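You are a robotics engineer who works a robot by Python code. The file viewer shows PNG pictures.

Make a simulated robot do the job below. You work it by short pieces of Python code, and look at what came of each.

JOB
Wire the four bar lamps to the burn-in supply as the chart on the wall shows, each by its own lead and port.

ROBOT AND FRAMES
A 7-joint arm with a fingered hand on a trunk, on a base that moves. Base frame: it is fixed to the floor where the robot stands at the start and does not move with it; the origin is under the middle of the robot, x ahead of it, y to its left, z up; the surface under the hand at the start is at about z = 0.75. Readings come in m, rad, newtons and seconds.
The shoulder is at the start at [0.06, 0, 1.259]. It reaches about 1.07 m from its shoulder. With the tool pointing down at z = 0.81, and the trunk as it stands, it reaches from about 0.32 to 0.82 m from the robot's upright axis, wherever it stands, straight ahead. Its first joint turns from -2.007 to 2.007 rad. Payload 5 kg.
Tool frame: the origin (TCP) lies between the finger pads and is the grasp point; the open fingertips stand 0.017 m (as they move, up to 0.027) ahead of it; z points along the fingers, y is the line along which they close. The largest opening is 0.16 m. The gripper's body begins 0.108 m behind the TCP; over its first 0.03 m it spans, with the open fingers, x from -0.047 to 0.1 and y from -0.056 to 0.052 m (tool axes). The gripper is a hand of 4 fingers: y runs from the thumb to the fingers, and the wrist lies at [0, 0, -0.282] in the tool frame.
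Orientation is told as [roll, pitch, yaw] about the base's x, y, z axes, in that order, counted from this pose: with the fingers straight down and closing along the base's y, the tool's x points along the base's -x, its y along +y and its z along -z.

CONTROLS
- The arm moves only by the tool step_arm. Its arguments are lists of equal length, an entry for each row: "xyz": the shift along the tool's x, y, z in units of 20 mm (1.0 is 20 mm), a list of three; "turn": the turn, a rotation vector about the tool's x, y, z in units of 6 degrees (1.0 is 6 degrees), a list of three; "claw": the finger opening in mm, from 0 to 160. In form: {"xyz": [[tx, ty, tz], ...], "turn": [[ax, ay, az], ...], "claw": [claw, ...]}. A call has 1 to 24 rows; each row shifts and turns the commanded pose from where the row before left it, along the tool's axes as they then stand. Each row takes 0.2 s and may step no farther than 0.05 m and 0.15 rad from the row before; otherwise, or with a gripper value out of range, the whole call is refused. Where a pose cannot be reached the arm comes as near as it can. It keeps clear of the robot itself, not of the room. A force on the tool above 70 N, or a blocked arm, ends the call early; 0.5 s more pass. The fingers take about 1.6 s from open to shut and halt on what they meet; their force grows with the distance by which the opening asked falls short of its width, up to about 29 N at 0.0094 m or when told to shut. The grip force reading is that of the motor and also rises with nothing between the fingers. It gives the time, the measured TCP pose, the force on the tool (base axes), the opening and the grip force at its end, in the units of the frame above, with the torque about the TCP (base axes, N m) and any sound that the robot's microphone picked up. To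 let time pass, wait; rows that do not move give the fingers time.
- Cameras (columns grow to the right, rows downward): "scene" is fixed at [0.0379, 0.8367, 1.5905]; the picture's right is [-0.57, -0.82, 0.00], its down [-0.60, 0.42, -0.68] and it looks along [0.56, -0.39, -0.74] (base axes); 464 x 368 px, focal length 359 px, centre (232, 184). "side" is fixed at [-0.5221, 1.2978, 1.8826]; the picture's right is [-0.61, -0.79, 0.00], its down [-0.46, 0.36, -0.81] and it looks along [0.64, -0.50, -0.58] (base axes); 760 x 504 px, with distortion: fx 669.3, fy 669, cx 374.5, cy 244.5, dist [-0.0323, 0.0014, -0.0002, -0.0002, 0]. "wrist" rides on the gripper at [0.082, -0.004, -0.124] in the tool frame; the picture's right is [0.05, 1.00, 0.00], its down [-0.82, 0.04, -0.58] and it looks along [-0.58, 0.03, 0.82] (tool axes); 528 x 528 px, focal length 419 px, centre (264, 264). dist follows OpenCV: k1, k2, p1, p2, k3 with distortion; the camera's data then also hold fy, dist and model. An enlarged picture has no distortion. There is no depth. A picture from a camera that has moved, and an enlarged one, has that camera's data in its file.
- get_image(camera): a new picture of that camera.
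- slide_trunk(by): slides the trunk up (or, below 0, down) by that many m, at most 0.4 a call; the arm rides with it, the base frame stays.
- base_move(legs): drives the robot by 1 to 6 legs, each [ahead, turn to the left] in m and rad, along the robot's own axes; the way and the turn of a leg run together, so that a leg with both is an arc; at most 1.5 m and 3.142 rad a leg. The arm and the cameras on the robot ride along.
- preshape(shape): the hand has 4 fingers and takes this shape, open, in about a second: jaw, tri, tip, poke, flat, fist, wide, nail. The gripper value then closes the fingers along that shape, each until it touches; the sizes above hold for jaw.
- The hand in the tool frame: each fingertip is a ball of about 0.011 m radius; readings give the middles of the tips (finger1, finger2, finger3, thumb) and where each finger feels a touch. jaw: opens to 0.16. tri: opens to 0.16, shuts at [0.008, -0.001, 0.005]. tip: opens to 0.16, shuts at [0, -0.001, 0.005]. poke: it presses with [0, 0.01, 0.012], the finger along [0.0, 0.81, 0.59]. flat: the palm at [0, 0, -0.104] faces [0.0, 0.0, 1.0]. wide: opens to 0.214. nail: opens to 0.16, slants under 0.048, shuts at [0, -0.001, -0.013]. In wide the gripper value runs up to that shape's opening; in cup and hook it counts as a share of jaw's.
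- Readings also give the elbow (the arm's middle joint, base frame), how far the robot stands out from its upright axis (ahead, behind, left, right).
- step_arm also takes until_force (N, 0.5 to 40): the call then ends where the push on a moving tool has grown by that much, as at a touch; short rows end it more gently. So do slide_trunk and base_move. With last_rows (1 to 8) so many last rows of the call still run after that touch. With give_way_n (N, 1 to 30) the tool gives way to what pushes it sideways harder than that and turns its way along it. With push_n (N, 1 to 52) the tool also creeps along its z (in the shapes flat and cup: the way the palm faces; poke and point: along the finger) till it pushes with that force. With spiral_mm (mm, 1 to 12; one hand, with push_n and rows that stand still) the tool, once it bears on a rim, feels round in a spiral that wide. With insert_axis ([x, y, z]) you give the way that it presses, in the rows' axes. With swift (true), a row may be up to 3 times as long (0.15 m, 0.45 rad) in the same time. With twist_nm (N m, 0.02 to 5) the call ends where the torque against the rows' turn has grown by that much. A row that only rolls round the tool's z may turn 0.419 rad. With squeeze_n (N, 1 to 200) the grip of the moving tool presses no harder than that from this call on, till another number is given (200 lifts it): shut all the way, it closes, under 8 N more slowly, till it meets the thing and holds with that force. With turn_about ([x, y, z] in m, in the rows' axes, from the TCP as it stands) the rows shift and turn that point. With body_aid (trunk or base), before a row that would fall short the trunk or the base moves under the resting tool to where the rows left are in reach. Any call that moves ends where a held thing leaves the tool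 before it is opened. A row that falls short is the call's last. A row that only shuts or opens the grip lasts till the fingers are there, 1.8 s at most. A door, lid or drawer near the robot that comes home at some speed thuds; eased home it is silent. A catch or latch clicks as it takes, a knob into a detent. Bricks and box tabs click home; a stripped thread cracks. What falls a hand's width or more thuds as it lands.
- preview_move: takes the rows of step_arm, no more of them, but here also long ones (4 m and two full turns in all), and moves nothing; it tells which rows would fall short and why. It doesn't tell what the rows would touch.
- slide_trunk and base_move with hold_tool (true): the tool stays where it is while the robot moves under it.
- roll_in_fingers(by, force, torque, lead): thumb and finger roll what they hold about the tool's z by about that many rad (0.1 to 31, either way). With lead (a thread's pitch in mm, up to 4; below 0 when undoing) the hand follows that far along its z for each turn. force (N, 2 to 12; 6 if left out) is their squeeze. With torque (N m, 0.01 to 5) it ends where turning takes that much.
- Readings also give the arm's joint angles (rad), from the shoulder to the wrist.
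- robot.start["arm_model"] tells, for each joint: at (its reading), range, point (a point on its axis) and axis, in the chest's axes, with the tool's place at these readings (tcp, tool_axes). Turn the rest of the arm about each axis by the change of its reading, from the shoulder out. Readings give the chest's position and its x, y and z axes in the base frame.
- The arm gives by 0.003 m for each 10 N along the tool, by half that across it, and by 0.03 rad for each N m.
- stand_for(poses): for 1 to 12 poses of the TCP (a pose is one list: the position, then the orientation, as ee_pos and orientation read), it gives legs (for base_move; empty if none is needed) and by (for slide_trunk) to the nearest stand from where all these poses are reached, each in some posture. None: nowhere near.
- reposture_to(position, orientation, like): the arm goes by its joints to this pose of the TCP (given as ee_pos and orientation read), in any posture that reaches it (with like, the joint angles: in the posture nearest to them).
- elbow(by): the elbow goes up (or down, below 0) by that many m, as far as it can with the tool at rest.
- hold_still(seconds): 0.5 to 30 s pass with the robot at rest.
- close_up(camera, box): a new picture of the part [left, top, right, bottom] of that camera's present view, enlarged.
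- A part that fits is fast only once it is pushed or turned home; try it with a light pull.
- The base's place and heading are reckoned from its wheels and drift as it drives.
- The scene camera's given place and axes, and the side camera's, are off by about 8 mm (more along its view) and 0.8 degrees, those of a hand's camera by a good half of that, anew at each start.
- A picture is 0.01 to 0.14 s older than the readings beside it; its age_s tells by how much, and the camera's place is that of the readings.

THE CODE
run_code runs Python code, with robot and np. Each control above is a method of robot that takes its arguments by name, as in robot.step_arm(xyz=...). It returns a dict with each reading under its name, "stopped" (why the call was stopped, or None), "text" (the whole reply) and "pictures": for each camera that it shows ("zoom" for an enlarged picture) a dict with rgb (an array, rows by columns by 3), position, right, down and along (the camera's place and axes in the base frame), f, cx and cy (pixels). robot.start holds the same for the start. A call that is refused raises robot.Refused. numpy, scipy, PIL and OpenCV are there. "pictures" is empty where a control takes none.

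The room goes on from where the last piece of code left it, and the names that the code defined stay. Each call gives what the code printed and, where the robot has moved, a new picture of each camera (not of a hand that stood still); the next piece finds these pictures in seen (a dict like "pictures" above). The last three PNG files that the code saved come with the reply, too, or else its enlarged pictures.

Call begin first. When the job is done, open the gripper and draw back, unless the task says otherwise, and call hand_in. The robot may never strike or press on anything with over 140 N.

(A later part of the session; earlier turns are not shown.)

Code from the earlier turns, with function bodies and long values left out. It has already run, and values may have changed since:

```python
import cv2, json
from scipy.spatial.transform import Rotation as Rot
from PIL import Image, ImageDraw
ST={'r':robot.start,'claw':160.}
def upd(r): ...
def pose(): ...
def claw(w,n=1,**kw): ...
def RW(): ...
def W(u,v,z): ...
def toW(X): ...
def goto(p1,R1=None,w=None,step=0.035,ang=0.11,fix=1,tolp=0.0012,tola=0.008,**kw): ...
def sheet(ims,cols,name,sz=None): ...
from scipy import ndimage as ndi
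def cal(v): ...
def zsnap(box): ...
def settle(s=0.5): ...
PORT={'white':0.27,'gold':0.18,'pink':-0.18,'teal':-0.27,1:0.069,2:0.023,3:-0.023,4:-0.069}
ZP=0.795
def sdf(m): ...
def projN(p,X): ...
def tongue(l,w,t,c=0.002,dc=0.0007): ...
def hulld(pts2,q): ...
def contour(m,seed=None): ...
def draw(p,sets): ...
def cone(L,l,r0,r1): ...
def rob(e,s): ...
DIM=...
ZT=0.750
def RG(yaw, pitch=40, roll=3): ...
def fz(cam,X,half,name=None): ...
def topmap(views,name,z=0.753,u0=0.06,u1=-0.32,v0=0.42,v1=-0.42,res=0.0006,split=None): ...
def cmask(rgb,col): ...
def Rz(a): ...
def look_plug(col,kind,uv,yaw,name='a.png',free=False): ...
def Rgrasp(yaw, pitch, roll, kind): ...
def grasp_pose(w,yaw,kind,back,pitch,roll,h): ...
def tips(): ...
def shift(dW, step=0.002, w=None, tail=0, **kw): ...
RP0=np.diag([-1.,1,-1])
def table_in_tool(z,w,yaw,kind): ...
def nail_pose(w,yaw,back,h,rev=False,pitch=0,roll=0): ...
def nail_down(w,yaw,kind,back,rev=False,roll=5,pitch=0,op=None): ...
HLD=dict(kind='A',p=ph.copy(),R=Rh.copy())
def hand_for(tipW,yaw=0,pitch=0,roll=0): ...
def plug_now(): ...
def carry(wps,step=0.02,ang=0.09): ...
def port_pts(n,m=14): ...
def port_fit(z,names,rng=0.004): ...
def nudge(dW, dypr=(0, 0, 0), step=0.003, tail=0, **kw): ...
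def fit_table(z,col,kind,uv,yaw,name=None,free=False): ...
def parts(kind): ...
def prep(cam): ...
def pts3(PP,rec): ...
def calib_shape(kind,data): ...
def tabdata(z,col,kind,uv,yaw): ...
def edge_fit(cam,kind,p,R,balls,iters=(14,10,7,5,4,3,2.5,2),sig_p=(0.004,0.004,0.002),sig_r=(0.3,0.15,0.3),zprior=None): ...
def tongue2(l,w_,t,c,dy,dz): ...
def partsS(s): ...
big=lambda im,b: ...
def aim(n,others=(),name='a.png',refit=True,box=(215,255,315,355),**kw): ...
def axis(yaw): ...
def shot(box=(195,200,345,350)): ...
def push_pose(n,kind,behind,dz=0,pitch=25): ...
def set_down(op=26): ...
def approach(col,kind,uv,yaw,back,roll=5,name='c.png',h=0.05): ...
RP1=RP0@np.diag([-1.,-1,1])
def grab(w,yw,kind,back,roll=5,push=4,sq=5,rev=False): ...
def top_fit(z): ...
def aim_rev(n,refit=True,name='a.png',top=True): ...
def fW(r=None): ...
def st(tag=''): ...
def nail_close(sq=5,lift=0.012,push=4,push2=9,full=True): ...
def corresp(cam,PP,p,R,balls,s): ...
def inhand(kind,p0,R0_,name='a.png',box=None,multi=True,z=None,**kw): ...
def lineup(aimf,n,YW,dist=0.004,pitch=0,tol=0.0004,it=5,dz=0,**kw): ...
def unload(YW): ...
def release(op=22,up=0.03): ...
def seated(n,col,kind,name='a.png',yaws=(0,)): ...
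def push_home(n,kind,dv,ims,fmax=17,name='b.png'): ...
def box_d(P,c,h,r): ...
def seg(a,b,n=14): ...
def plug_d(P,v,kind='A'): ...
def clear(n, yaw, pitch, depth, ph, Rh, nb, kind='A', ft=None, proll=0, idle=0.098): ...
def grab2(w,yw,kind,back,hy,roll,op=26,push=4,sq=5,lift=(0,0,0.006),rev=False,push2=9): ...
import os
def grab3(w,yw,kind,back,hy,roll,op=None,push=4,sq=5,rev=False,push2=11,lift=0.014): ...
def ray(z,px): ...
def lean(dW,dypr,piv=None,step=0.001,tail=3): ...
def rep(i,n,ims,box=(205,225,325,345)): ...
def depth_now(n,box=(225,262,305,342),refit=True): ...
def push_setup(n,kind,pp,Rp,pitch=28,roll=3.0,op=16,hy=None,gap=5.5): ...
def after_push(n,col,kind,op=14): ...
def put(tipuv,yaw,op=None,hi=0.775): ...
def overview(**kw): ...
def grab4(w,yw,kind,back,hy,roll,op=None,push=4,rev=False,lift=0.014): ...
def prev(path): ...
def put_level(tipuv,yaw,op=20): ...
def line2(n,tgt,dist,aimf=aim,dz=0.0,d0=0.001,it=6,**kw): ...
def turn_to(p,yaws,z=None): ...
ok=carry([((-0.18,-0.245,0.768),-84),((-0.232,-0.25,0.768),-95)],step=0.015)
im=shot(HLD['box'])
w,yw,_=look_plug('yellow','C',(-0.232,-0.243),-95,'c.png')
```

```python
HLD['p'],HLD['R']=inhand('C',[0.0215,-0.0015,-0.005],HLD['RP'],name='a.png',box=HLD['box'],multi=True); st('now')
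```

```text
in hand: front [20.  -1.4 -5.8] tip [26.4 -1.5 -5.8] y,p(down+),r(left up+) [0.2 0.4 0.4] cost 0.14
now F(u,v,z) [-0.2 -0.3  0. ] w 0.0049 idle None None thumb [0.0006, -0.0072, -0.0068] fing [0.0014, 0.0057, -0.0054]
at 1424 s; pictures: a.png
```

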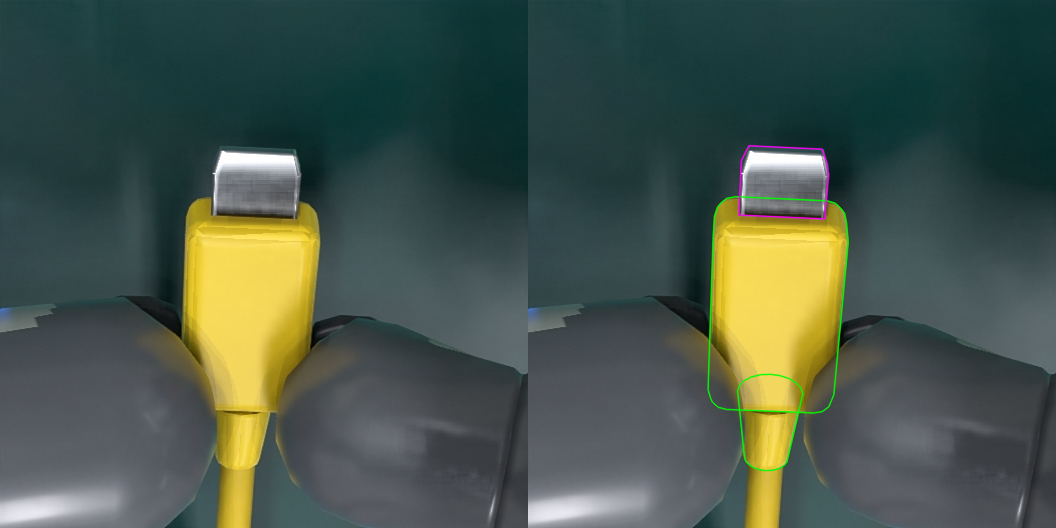

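```python
t,e=plug_now(); print(t,e)
put_level(t[:2],e[0],op=21)
w,yw,_=look_plug('yellow','C',(t[0],t[1]+0.0064),e[0],'c.png'); print(w,yw)
assert abs(yw+95)<15
def grab5(w,yw,kind,back,hy,roll,op=None,push=4,rev=False,lift=0.014,adj=True):
    op=op or DIM[kind]['W']*1000+8
    c=np.array(w[:2])-back*axis(yw)[:2]
    p,R=nail_pose(c,hy,0,0.028,rev,0,roll); r=goto(p,R,w=op,step=0.008,fix=0); st('hover')
    nail_down(c,hy,kind,0,roll=roll,op=op,rev=rev)
    box=(195,150,345,300) if rev else (195,180,345,330); HLD.update(kind=kind,box=box,RP=RP1 if rev else RP0)
    zg=cal(zsnap(box)); pt,Rt=table_in_tool(zg,w,yw,kind); print('table in tool',pt*1000)
    pf,Rf=inhand(kind,pt,Rt,name=None,z=zg['raw'],multi=True); ims=[ST['im']]
    # slide the fit along the view ray to the height at which a plug on the bench lies
    cam=np.array([0.082,-0.004,-0.124]); p,R=pose(); zt=(R.T@(np.array([*(p+R@pf)[:2],ZT+DIM[kind]['H']/2 if 'H' in DIM[kind] else ZT+0.004])-p))[2]
    print('height of a lying plug in tool %.1f'%(zt*1000))
    cc=pf+Rf@[-back,0,0]; print('pinch spot in tool',cc*1000)
    d=RW().T@R@[np.clip(cc[0],-0.002,0.002),cc[1]+0.0015,0]; d[2]=0
    if adj and np.linalg.norm(d)>0.0009:
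        shift([0,0,0.001]); shift(d,0.002,tail=1); shift([0,0,-0.003],0.00075,until_force=2.5)
    r=claw(ST['claw'],3,push_n=push)
    r=claw(0,3,push_n=push,squeeze_n=5); st('closed %.4f'%pose()[0][2])
    r=claw(0,4,squeeze_n=12); st('12 N %.4f gf %.0f'%(pose()[0][2],r['gripper_force']))
    r=claw(0,8,squeeze_n=200); st('full %.4f gf %.0f'%(pose()[0][2],r['gripper_force'])); ims.append(shot(box))
    r=shift([0,0,0.005],0.0015,tail=1); r=shift([0,0,lift],0.003,tail=1); r=claw(0,4,squeeze_n=200); st('lifted gf %.0f'%r['gripper_force'])
    z0=-0.0015-(r['grip_width']-0.0015)*1.0 if kind=='C' else -0.005
    HLD['p'],HLD['R']=inhand(kind,[(1 if rev else -1)*back,-0.0015,z0],HLD['RP'],name='t.png',box=box,multi=True)
    t=np.array(Image.open('t.png')); sheet(ims+[t[:,:528],t[:,528:]],4,'a.png',sz=400); os.remove('t.png'); print(np.array(ST['r']['fingertips']))
print(DIM)
grab5(w,yw,'C',0.016,yw,0.3,rev=True)
```

```text
[-0.2332 -0.2496  0.7722] [-94.4593  -0.0999   0.2207]
set F(u,v,z) [-0.2  0.3  0.7] w 0.005 idle None None thumb [0.0015, -0.008, -0.0073] fing [0.0003, 0.0058, -0.0054] stop 
(array([-0.2344, -0.2496,  0.7531]), array([-94.4601,  -0.0995,   0.1061]))
yellow C front at [-0.2329 -0.2426  0.754 ] yaw -94.4 tilt [ 0.0001 -0.    ] inliers 177 / 234
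[-0.2329 -0.2426  0.754 ] -94.38715715304782
{'A': {'L': 0.026, 'W': 0.016, 'T': 0.0088, 'r': 0.002, 'tl': 0.009, 'tw': 0.012, 'tt': 0.0045}, 'C': {'L': 0.022, 'W': 0.013, 'T': 0.0079, 'r': 0.002, 'tl': 0.0064, 'tw': 0.0083, 'tt': 0.0026}}
hover F(u,v,z) [ 0.5 -0.2 -0.4] w 0.0198 idle None None thumb None fing None  
t 1439.1 stop None p [0.4534, 0.175, 0.7492] o [0.003, 0.0, 1.849] F [-0.3, 0.9, 1.0] T [0.0, -0.06, 0.02] w 0.0205 gf 0.1
    mean force : [-0.47, -0.16, 1.55]
    touch : [None, None, None, [0.0, -0.0229, -0.0013]]
table in tool [16.3283 -2.5738 -5.0661]
in hand: front [16.3 -1.9 -5.8] tip [22.7 -1.9 -5.7] y,p(down+),r(left up+) [0.1 0.3 0.2] cost 0.12
height of a lying plug in tool -4.8
pinch spot in tool [ 0.3425 -1.8274 -5.8491]
closed 0.7479 F(u,v,z) [ 0.3 -0.1  3.3] w 0.0105 idle None None thumb [0.0002, -0.0141, -0.0058] fing [-0.0003, 0.0083, -0.0085]  
12 N 0.7479 gf 12 F(u,v,z) [-0.3  0.1  3.2] w 0.0083 idle None None thumb [-0.0006, -0.0086, -0.0099] fing [0.0001, 0.004, -0.0089]  
full 0.7482 gf 29 F(u,v,z) [-0.3  0.4  3.6] w 0.0064 idle None None thumb [0.0007, -0.0084, -0.008] fing [-0.0006, 0.0055, -0.0059]  
lifted gf 29 F(u,v,z) [-0.   0.1 -0.3] w 0.0056 idle None None thumb [0.0002, -0.008, -0.006] fing [-0.0007, 0.005, -0.0063]  
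in hand: front [16.4 -1.7 -6.1] tip [22.8 -1.7 -6.1] y,p(down+),r(left up+) [0.  0.2 1. ] cost 0.15
[[ 0.0296  0.0948  0.0045]
 [-0.0002  0.0123 -0.0116]
 [-0.0303  0.0957  0.0037]
 [ 0.     -0.0169 -0.0144]]
at 1447 s; pictures: scene, wrist, side, c.png, a.png
```

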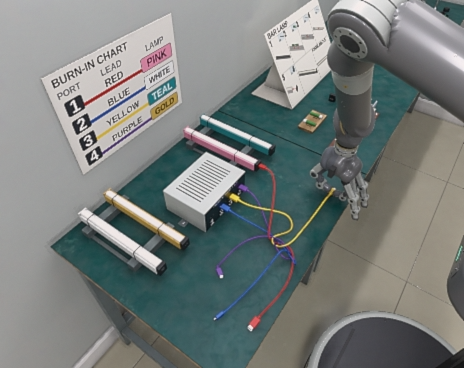

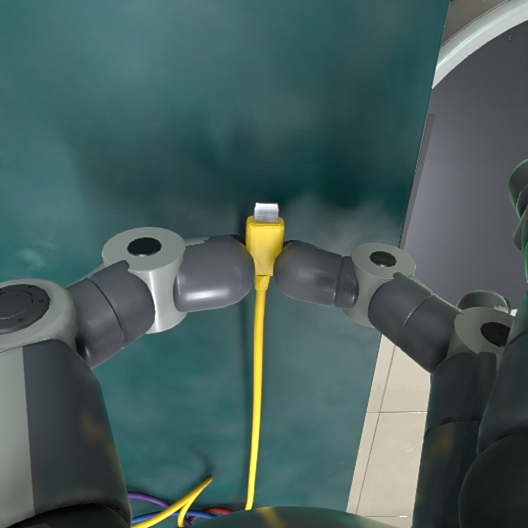

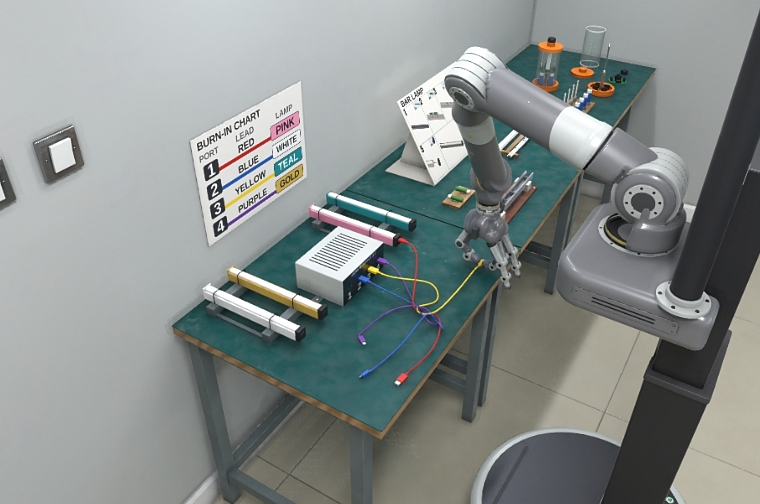

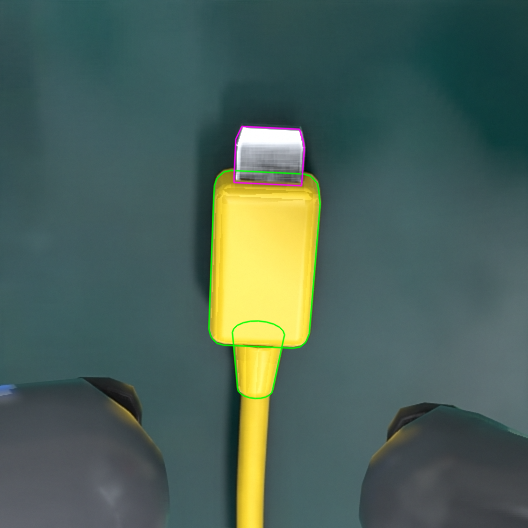

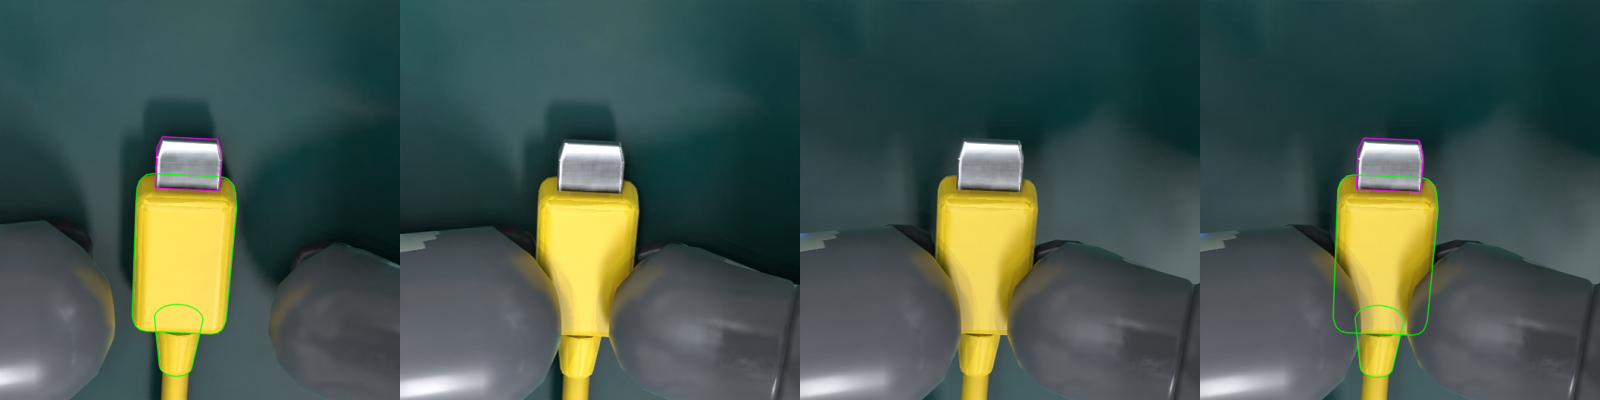

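```python
sc=seen['scene']
def onplane(c,px,z):
    d=np.array(c['along'])+np.array(c['right'])*(px[0]-c['cx'])/c['f']+np.array(c['down'])*(px[1]-c['cy'])/c['f']
    o=np.array(c['position']); return toW(o+d*(z-o[2])/d[2])
for nm,px in (('brown a',(328,150)),('brown b',(346,158)),('green a',(298,127)),('green b',(312,133)),('teal port',(277,149))):
    print(nm,onplane(sc,px,0.755 if nm!='teal port' else 0.795))
path=[((-0.225,-0.25,0.80),-90),((-0.16,-0.27,0.80),-58),((-0.09,-0.28,0.80),-25),((-0.04,-0.27,0.797),0)]
prev(path)
ok=carry(path,step=0.015); st('there')
```

```text
brown a [-0.1381 -0.4149  0.755 ]
brown b [-0.2053 -0.4122  0.755 ]
green a [ 0.0065 -0.4692  0.755 ]
green b [-0.0516 -0.4671  0.755 ]
teal port [-0.0093 -0.2779  0.795 ]
every row is in reach
(array([-0.2258, -0.25  ,  0.8012]), array([-90.2598,  -0.0404,  -0.014 ])) F [0.0, 0.2, -0.1] w 0.0056 28.8 [-0.094  1.11  -0.646  1.97   1.124  0.681  1.457]
(array([-0.1605, -0.2693,  0.7984]), array([-58.0025,   0.1889,  -0.0711])) F [0.3, -0.3, 0.0] w 0.0056 28.7 [-0.017  1.138 -0.593  1.782  0.899  0.693  1.119]
(array([-0.0895, -0.2799,  0.8008]), array([-25.0001,  -0.0403,  -0.0713])) F [0.2, -0.1, -0.1] w 0.0056 28.6 [ 0.065  1.176 -0.525  1.559  0.651  0.745  0.77 ]
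(array([-0.0385, -0.2682,  0.7947]), array([-0.0084,  0.0742, -0.0139])) F [-0.5, 0.3, -1.0] w 0.0056 29.4 [ 0.112  1.225 -0.456  1.379  0.48   0.796  0.497]
there F(u,v,z) [-0.4  0.5 -1. ] w 0.0056 idle None None thumb [-0.0003, -0.0084, -0.0067] fing [-0.0002, 0.0046, -0.0052]
at 1453 s; pictures: scene, wrist, side
```

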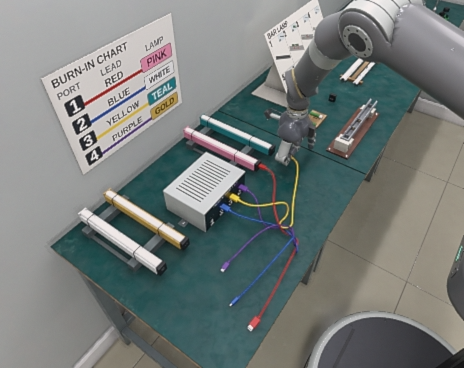

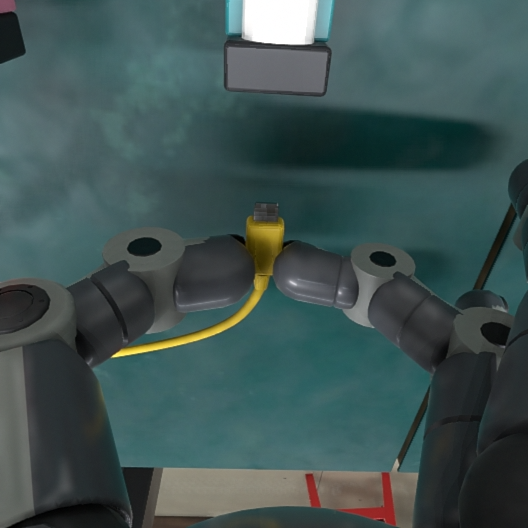

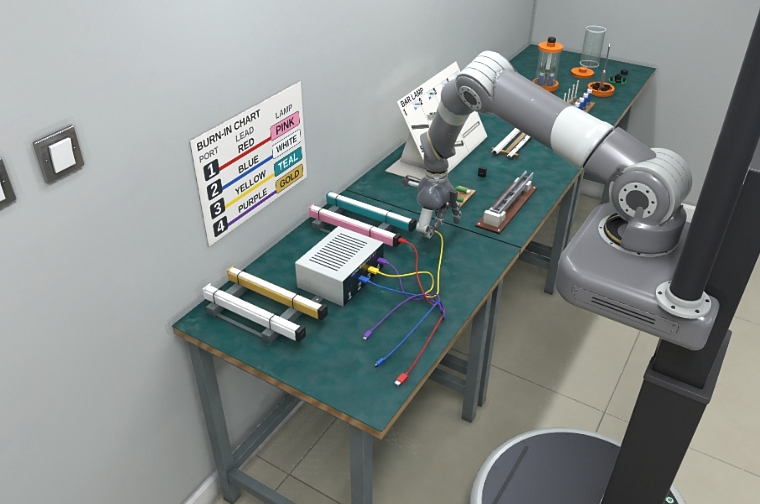

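```python
a=robot.close_up(camera='side',box=[345,225,475,355])['pictures']['zoom']['rgb']
b=robot.close_up(camera='scene',box=[215,160,325,270])['pictures']['zoom']['rgb']
print(a.shape,b.shape)
sheet([a,b],2,'a.png',sz=760)
r=upd(robot.hold_still(seconds=1)); print(r['text'][:300])
```

```text
(505, 760, 3) (368, 464, 3)
time: 1454.2
ee_pos: [0.6308, 0.1945, 0.789]
orientation: [0.015, 0.008, -2.786]
contact_force: [-0.6, 0.8, 0.3]
mean force: [-0.4, 0.36, -0.27]
ft_torque: [0.0, 0.0, 0.01]
grip_width: 0.0056
gripper_force: 29.3
shape: nail
fingertips: [[0.0296, 0.0948, 0.0045], [-0.0002, 0.0123, -0.0116], [-0.0299,
at 1454 s; pictures: scene, wrist, side, a.png
```

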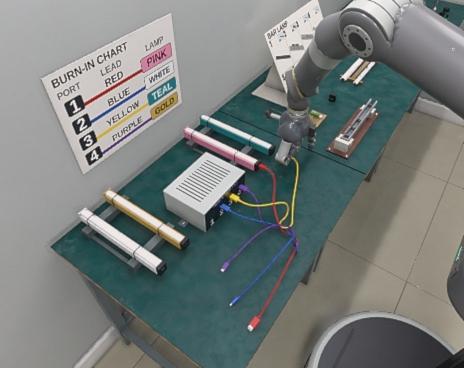

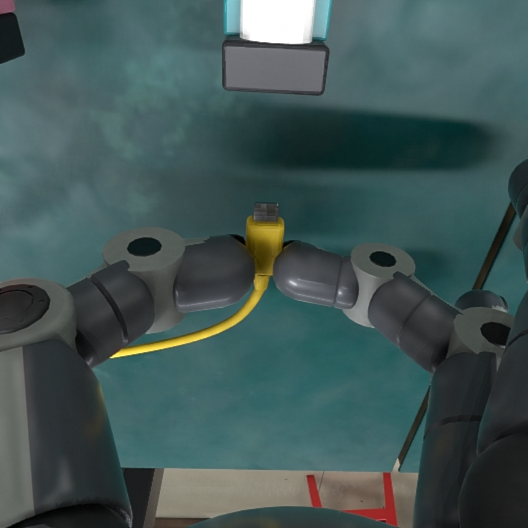

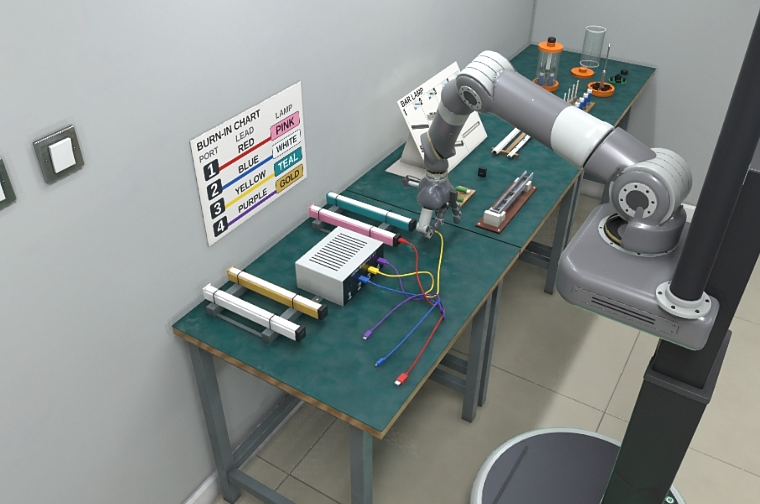

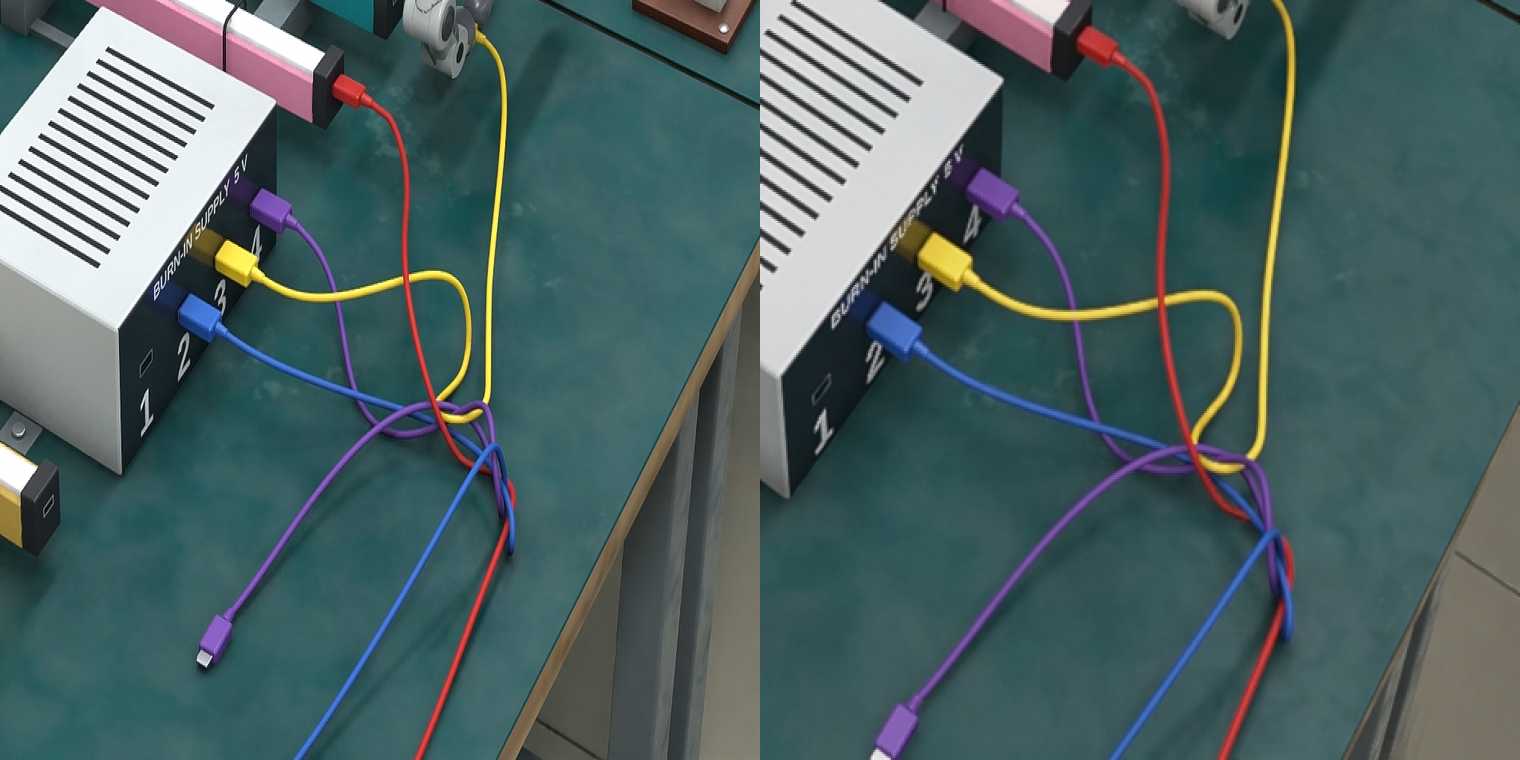

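```python
r=goto(*hand_for((-0.013,-0.27,0.795),0),fix=1,step=0.005,tolp=0.0008); st('near')
err,e=aim_rev('teal',top=False,name='a.png')
z=cal(zsnap((195,95,335,235)))
im=z['rgb'].copy()
cap=np.array([W(u,PORT['teal']+v,0.8075) for u,v in ((0,-0.014),(0,0.014),(0.014,0.014),(0.014,-0.014))])
q=projN(z,cap); print(q)
for a_ in q: cv2.circle(im,(int(a_[0]),int(a_[1])),2,(255,0,0),-1)
sheet([im],1,'b.png',sz=1056)
```

```text
near F(u,v,z) [-0.8 -0.2 -0.6] w 0.0043 idle None None thumb [0.0003, -0.0075, -0.0063] fing [0.0013, 0.0037, -0.0031]  
in hand: front [16.5 -1.8 -4.6] tip [22.9 -1.7 -4.6] y,p(down+),r(left up+) [-1.4 -0.2  6.9] cost 0.14
TIP rel. port (mm) [-13.7  -1.   -2.4] by readings alone [-13.7  -1.   -2.4] ypr [-1.6 -0.2  5.7]
[[454.0918 334.0858]
 [ 88.9158 318.7192]
 [ 86.8768 135.6628]
 [478.4052 154.146 ]]
at 1457 s; pictures: scene, wrist, side, a.png, b.png
```

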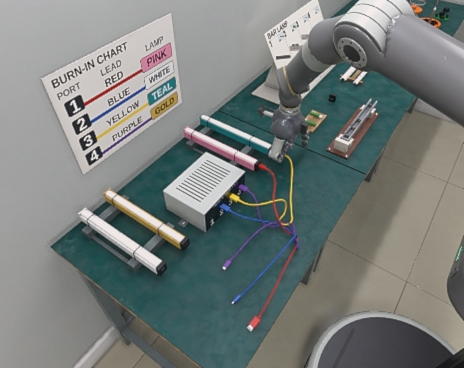

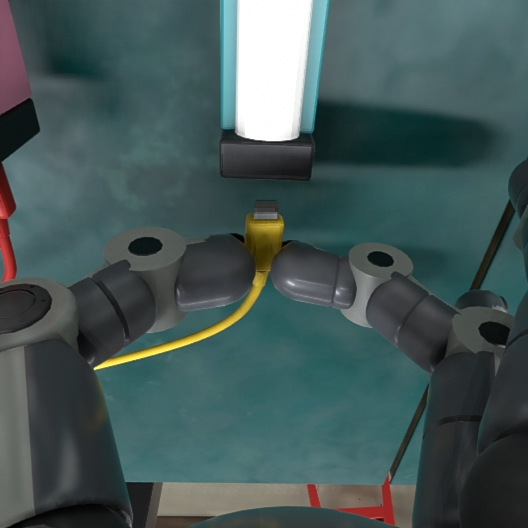

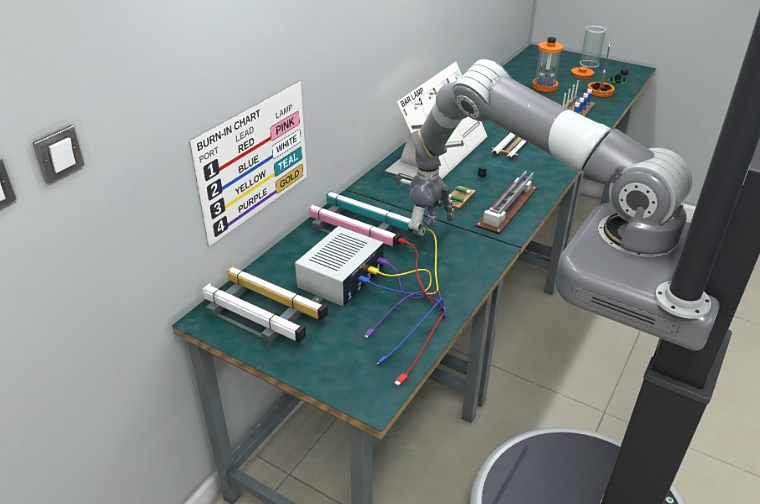

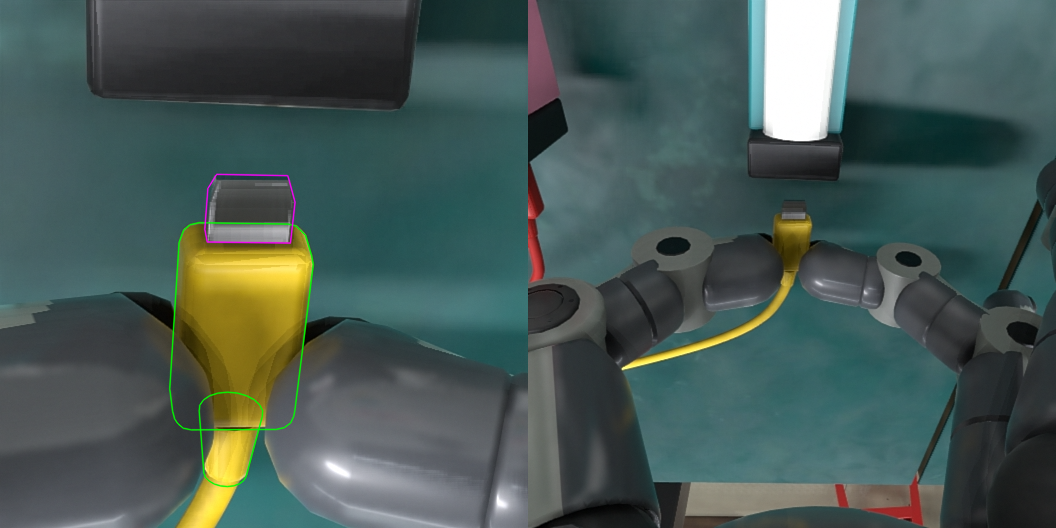

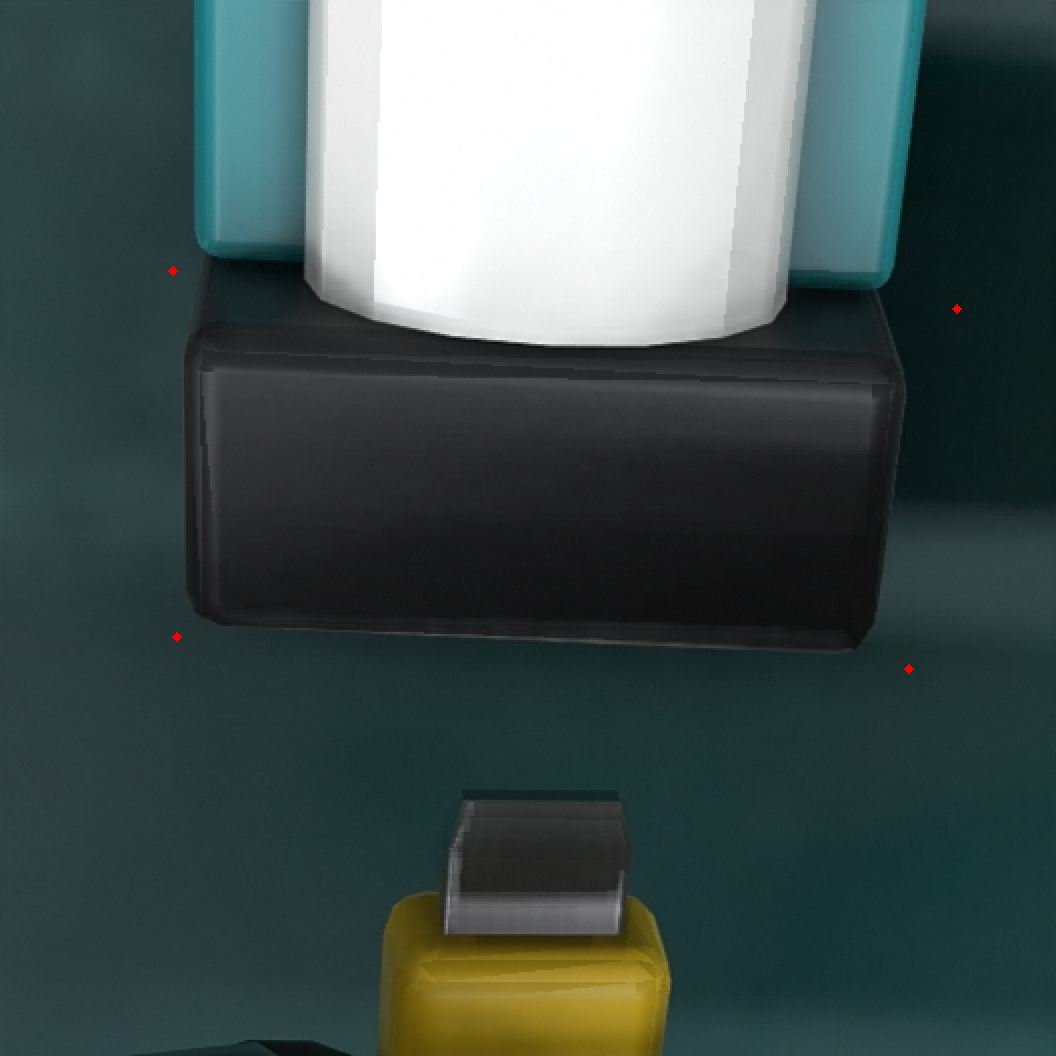

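```python
def cap_fit(z,n,hw=0.013,r_=0.0015):
    g=cv2.GaussianBlur(z['rgb'].astype(np.float32),(0,0),0.8)
    def edge(P,dirW,rng=0.0025):
        ts=np.arange(-rng,rng,0.00004); acc=np.zeros(len(ts))
        for X in P:
            q=projN(z,X+np.outer(ts,RW()@dirW))-0.5
            pr=np.stack([ndi.map_coordinates(g[...,c],[q[:,1],q[:,0]],order=1,mode='nearest') for c in range(3)],1)
            acc+=np.linalg.norm(np.gradient(pr,axis=0),axis=1)
        return ts,acc
    v0=PORT[n]; out=[]
    for sgn in (1,-1):
        ts,a=edge([W(u,v0+sgn*hw,0.8075-r_) for u in np.linspace(0.003,0.008,8)],np.array([0,1.,0])); out.append(ts[np.argmax(a)])
    ts,a=edge([W(r_*0.13,v0+v,0.8075-r_*0.5) for v in np.linspace(-0.009,0.009,12)],np.array([1.,0,0])); du=ts[np.argmax(a)]
    return np.array([du,(out[0]+out[1])/2,0]),2*hw+out[0]-out[1]
def aim_cap(n,refit=True,name='a.png',box=(195,110,335,250)):
    settle(); kind=HLD['kind']; ims=[]
    if refit: HLD['p'],HLD['R']=inhand(kind,HLD['p'],HLD['R'],name=None,multi=False,box=HLD['box']); ims.append(ST['im'])
    z=cal(zsnap(box)); d,wd=cap_fit(z,n)
    tipw=z['tpm']+z['tRm']@(HLD['p']+HLD['R']@[DIM[kind]['tl'],0,0]); err=toW(tipw)-[0,PORT[n],ZP]-d
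    e=Rot.from_matrix(RW().T@z['tRm']@HLD['R']).as_euler('ZYX',degrees=True)
    print('TIP rel. port (mm)',np.round(err*1000,1),'cap shift',np.round(d*1000,1),'width %.2f'%(wd*1000),'ypr',np.round(e,1),'w',ST['r']['grip_width'])
    im=z['rgb'].copy()
    for u in (-0.012,-0.009,-0.006,-0.003,0):
        for v in (-0.00415,0.00415):
            q=projN(z,[W(u,PORT[n]+v,ZP)+RW()@d])[0]; cv2.circle(im,(int(q[0]),int(q[1])),1,(255,0,0),-1)
    ims.append(im); sheet(ims,len(ims),name); return err,e
err,e=aim_cap('teal',refit=False)
err,e=line2('teal',(0,0,0),0.009,aimf=aim_cap,it=3)
err,e=aim_cap('teal')
```

```text
TIP rel. port (mm) [-13.8  -1.5  -2.5] cap shift [0.1 0.5 0. ] width 26.56 ypr [-1.6 -0.2  5.7] w 0.0042
TIP rel. port (mm) [-13.8  -1.5  -2.5] cap shift [0.1 0.5 0. ] width 26.56 ypr [-1.6 -0.2  5.7] w 0.0042
adj F(u,v,z) [-0.1  0.1  0. ] w 0.0042 idle None None thumb [0.0005, -0.0077, -0.005] fing [0.0009, 0.0042, -0.0026]  
TIP rel. port (mm) [-8.9  0.4 -0.3] cap shift [ 0.1 -0.2  0. ] width 26.72 ypr [ 0.1 -0.3 -0.2] w 0.0038
adj F(u,v,z) [-0.4  0.2  0.2] w 0.0038 idle None None thumb [0.0008, -0.0088, -0.0055] fing [0.0011, 0.0054, -0.0032]  
TIP rel. port (mm) [-9.2 -0.3 -1.1] cap shift [0.3 1.2 0. ] width 26.56 ypr [ 0.1 -0.3 -0.2] w 0.0038
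adj F(u,v,z) [-0.1  0.4 -0.2] w 0.0038 idle None None thumb [0.0018, -0.0078, -0.005] fing [0.0011, 0.0052, -0.0028]  
in hand: front [16.5 -1.7 -4.4] tip [22.9 -1.5 -4.5] y,p(down+),r(left up+) [-1.2 -1.4  8.4] cost 0.20
TIP rel. port (mm) [-9.  -0.3  0.7] cap shift [-0.3  0.6  0. ] width 26.68 ypr [ 0.5 -1.4  1.4] w 0.0038
at 1463 s; pictures: scene, wrist, side, a.png
```

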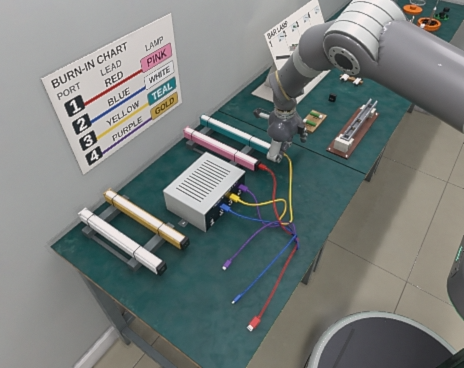

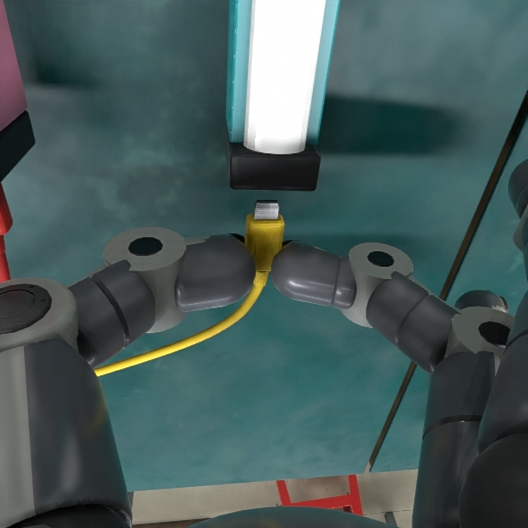

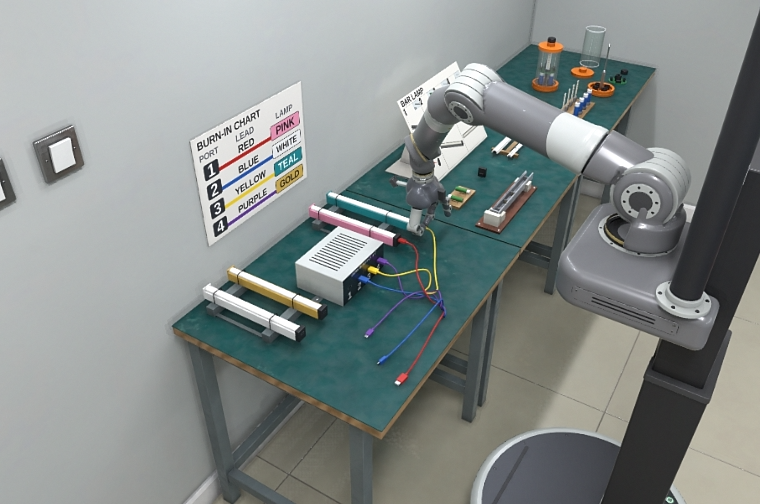

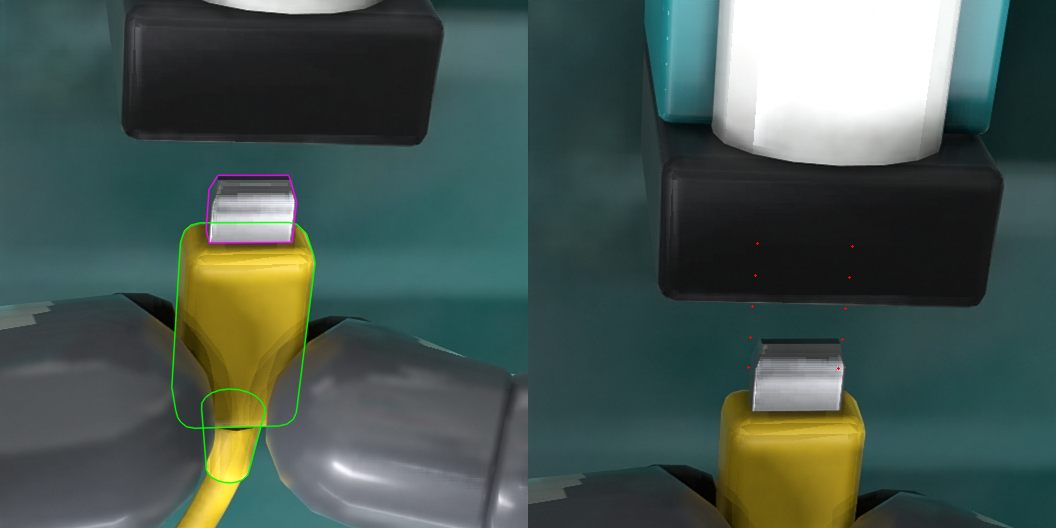

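```python
BXR=(205,150,325,270); ims=[]
r=shift([0.0072,0.0002,-0.0005],0.0015,tail=2); rep('pre','teal',ims,BXR)
for i in range(6):
    r=shift([0.0012,0,0],0.0006,tail=2); rep(i,'teal',ims,BXR)
    if abs(fW()[0])>4: break
sheet(ims[-6:],3,'a.png')
```

```text
pre F(u,v,z) [0.  0.3 0.2] w 0.0038 idle None None thumb [0.001, -0.0078, -0.0051] fing [0.0011, 0.0059, -0.0037]  
   tip [-1.4 -1.2  1. ] [ 0.5 -1.5  1.3] T [0.0, 0.0, -0.01]
0 F(u,v,z) [-1.1  0.1  0.6] w 0.0038 idle None None thumb [0.0012, -0.0074, -0.0053] fing [0.001, 0.005, -0.0036]  
   tip [-0.1  0.5  1.3] [ 0.5 -1.5  1.3] T [0.01, -0.02, -0.03]
1 F(u,v,z) [-2.2  0.5 -1.3] w 0.0037 idle None None thumb [0.0013, -0.0071, -0.0047] fing [0.0003, 0.0049, -0.0029]  
   tip [-0.5  0.5  2.3] [ 0.5 -1.4  1.3] T [0.0, 0.01, 0.0]
2 F(u,v,z) [-4.2  0.9 -1.4] w 0.0037 idle None None thumb [0.0003, -0.0077, -0.0054] fing [0.0013, 0.0046, -0.0028]  
   tip [1.8 0.7 0.1] [ 0.5 -1.4  1.3] T [0.01, 0.04, 0.0]
at 1468 s; pictures: scene, wrist, side, a.png
```

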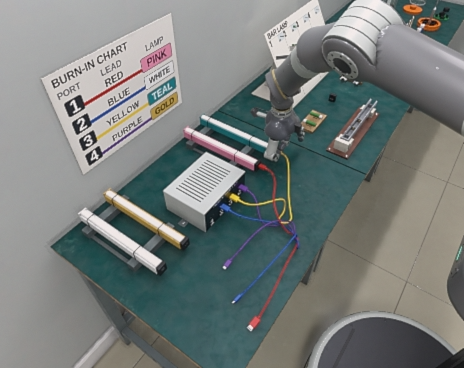

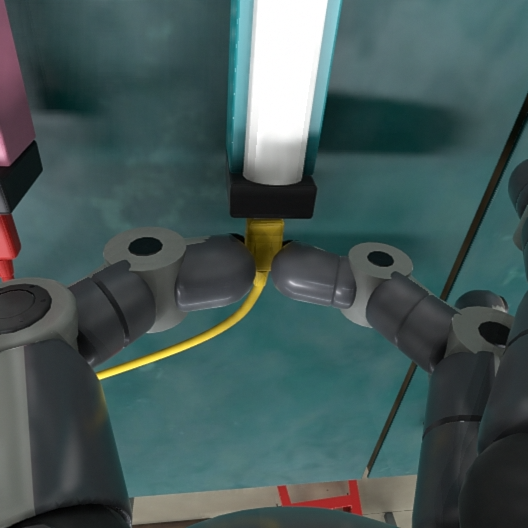

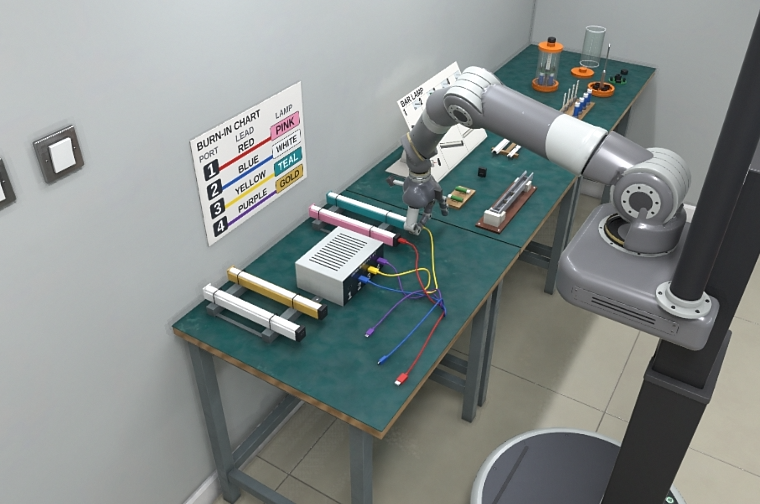

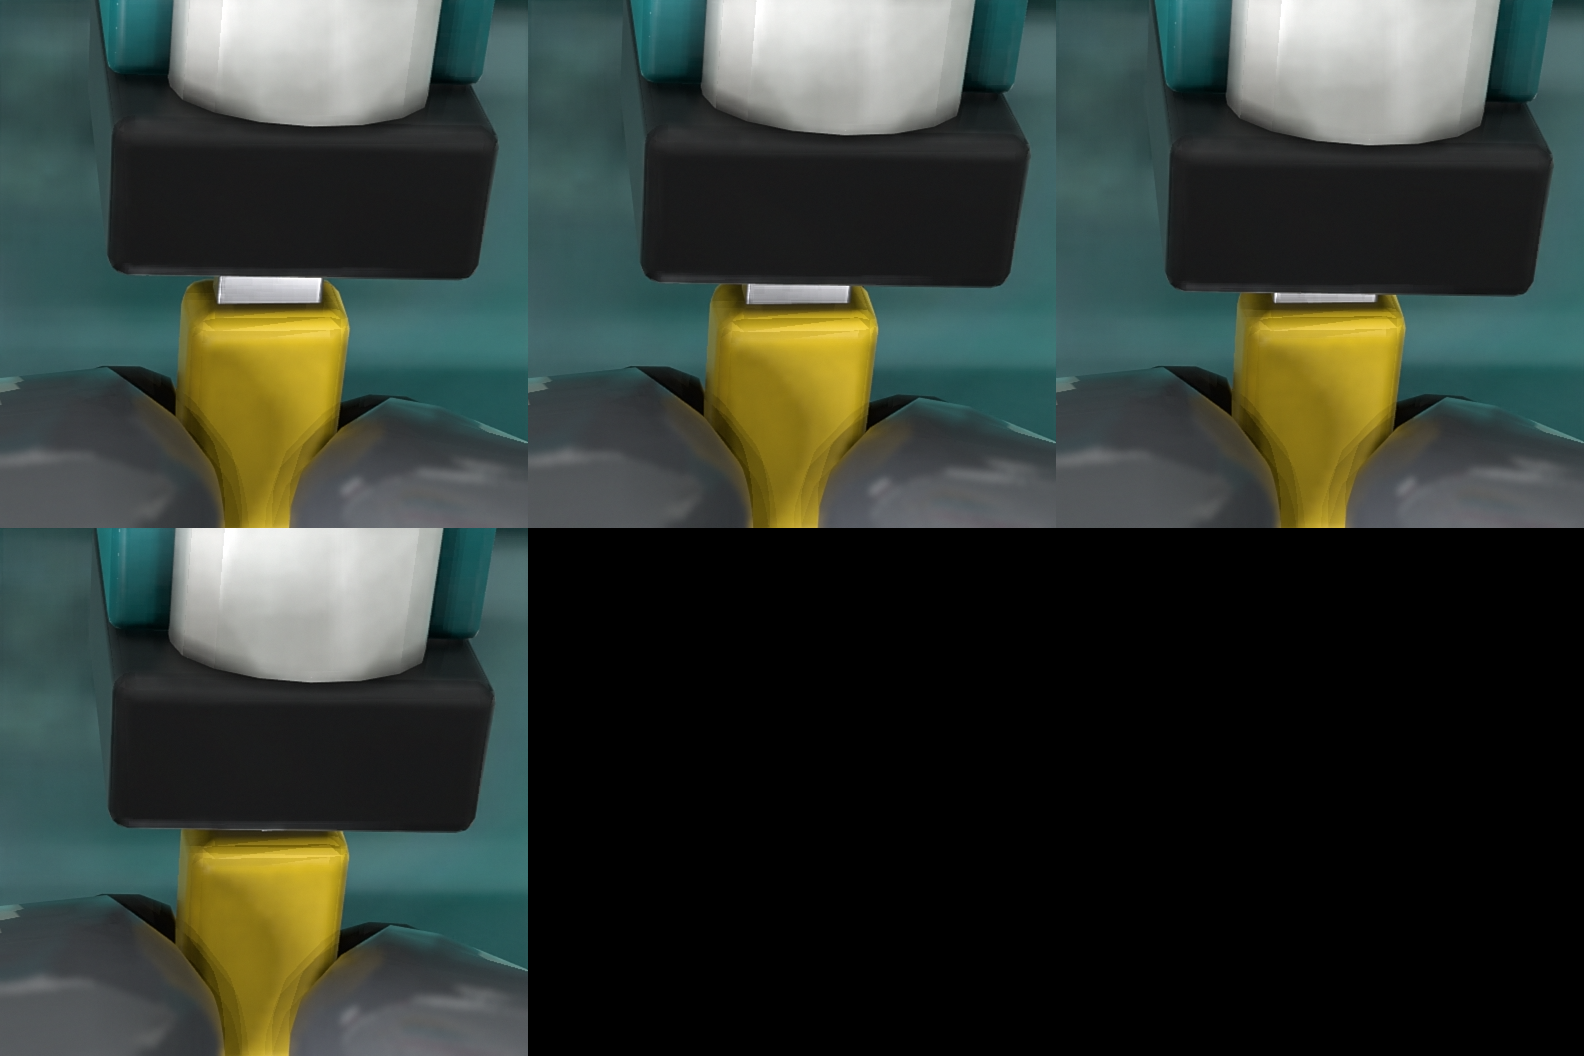

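```python
ims=[]; snapped=False
for i in range(9):
    F=fW(); r=shift([0.0012,np.clip(F[1]*0.00015,-0.0003,0.0003),np.clip(F[2]*0.0002,-0.0004,0.0004)],0.0006,tail=2); rep(i,'teal',ims,BXR)
    snapped|=('snap' in str(r.get('heard','')))
    if abs(fW()[0])>12 or snapped: break
print(snapped); sheet(ims[-6:],3,'a.png')
```

```text
0 F(u,v,z) [-4.   0.4 -1.9] w 0.0037 idle None None thumb [0.0005, -0.0079, -0.0057] fing [0.0009, 0.0052, -0.0033]  
   tip [1.  0.8 1.5] [ 0.5 -1.4  1.3] T [0.0, -0.01, 0.0]
1 F(u,v,z) [-6.6  0.4  0. ] w 0.0039 idle None None thumb [0.0013, -0.009, -0.0041] fing [0.0017, 0.0049, -0.0023]  
   tip [1.1 0.9 1.2] [ 0.5 -1.4  1.3] T [-0.02, -0.02, 0.0]
2 F(u,v,z) [-8.7  0.7  0.6] w 0.0039 idle None None thumb [0.0014, -0.0086, -0.0035] fing [0.0002, 0.0053, -0.0033]  
   tip [1.6 0.1 0.6] [ 0.5 -1.4  1.3] T [0.01, -0.03, 0.05]
3 F(u,v,z) [-9.4  1.1  1.3] w 0.0039 idle None None thumb [0.001, -0.0082, -0.0039] fing [-0.0006, 0.005, -0.0033]  
   tip [2.  0.1 0.4] [ 0.5 -1.4  1.3] T [0.05, -0.03, 0.03]
4 F(u,v,z) [-10.8   0.1   1.3] w 0.0039 idle None None thumb [0.0013, -0.0085, -0.0034] fing [0.0001, 0.0048, -0.0036]  
   tip [2.9 1.8 1. ] [ 0.2 -1.5  1.6] T [0.05, -0.05, -0.01]
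5 F(u,v,z) [-8.5  1.1  0. ] w 0.0039 idle None None thumb [0.0014, -0.0079, -0.0038] fing [0.001, 0.005, -0.0023]  snap
   tip [5.5 0.6 0.5] [ 0.2 -1.6  1.6] T [-0.01, -0.08, 0.01]
True
at 1474 s; pictures: scene, wrist, side, a.png
```

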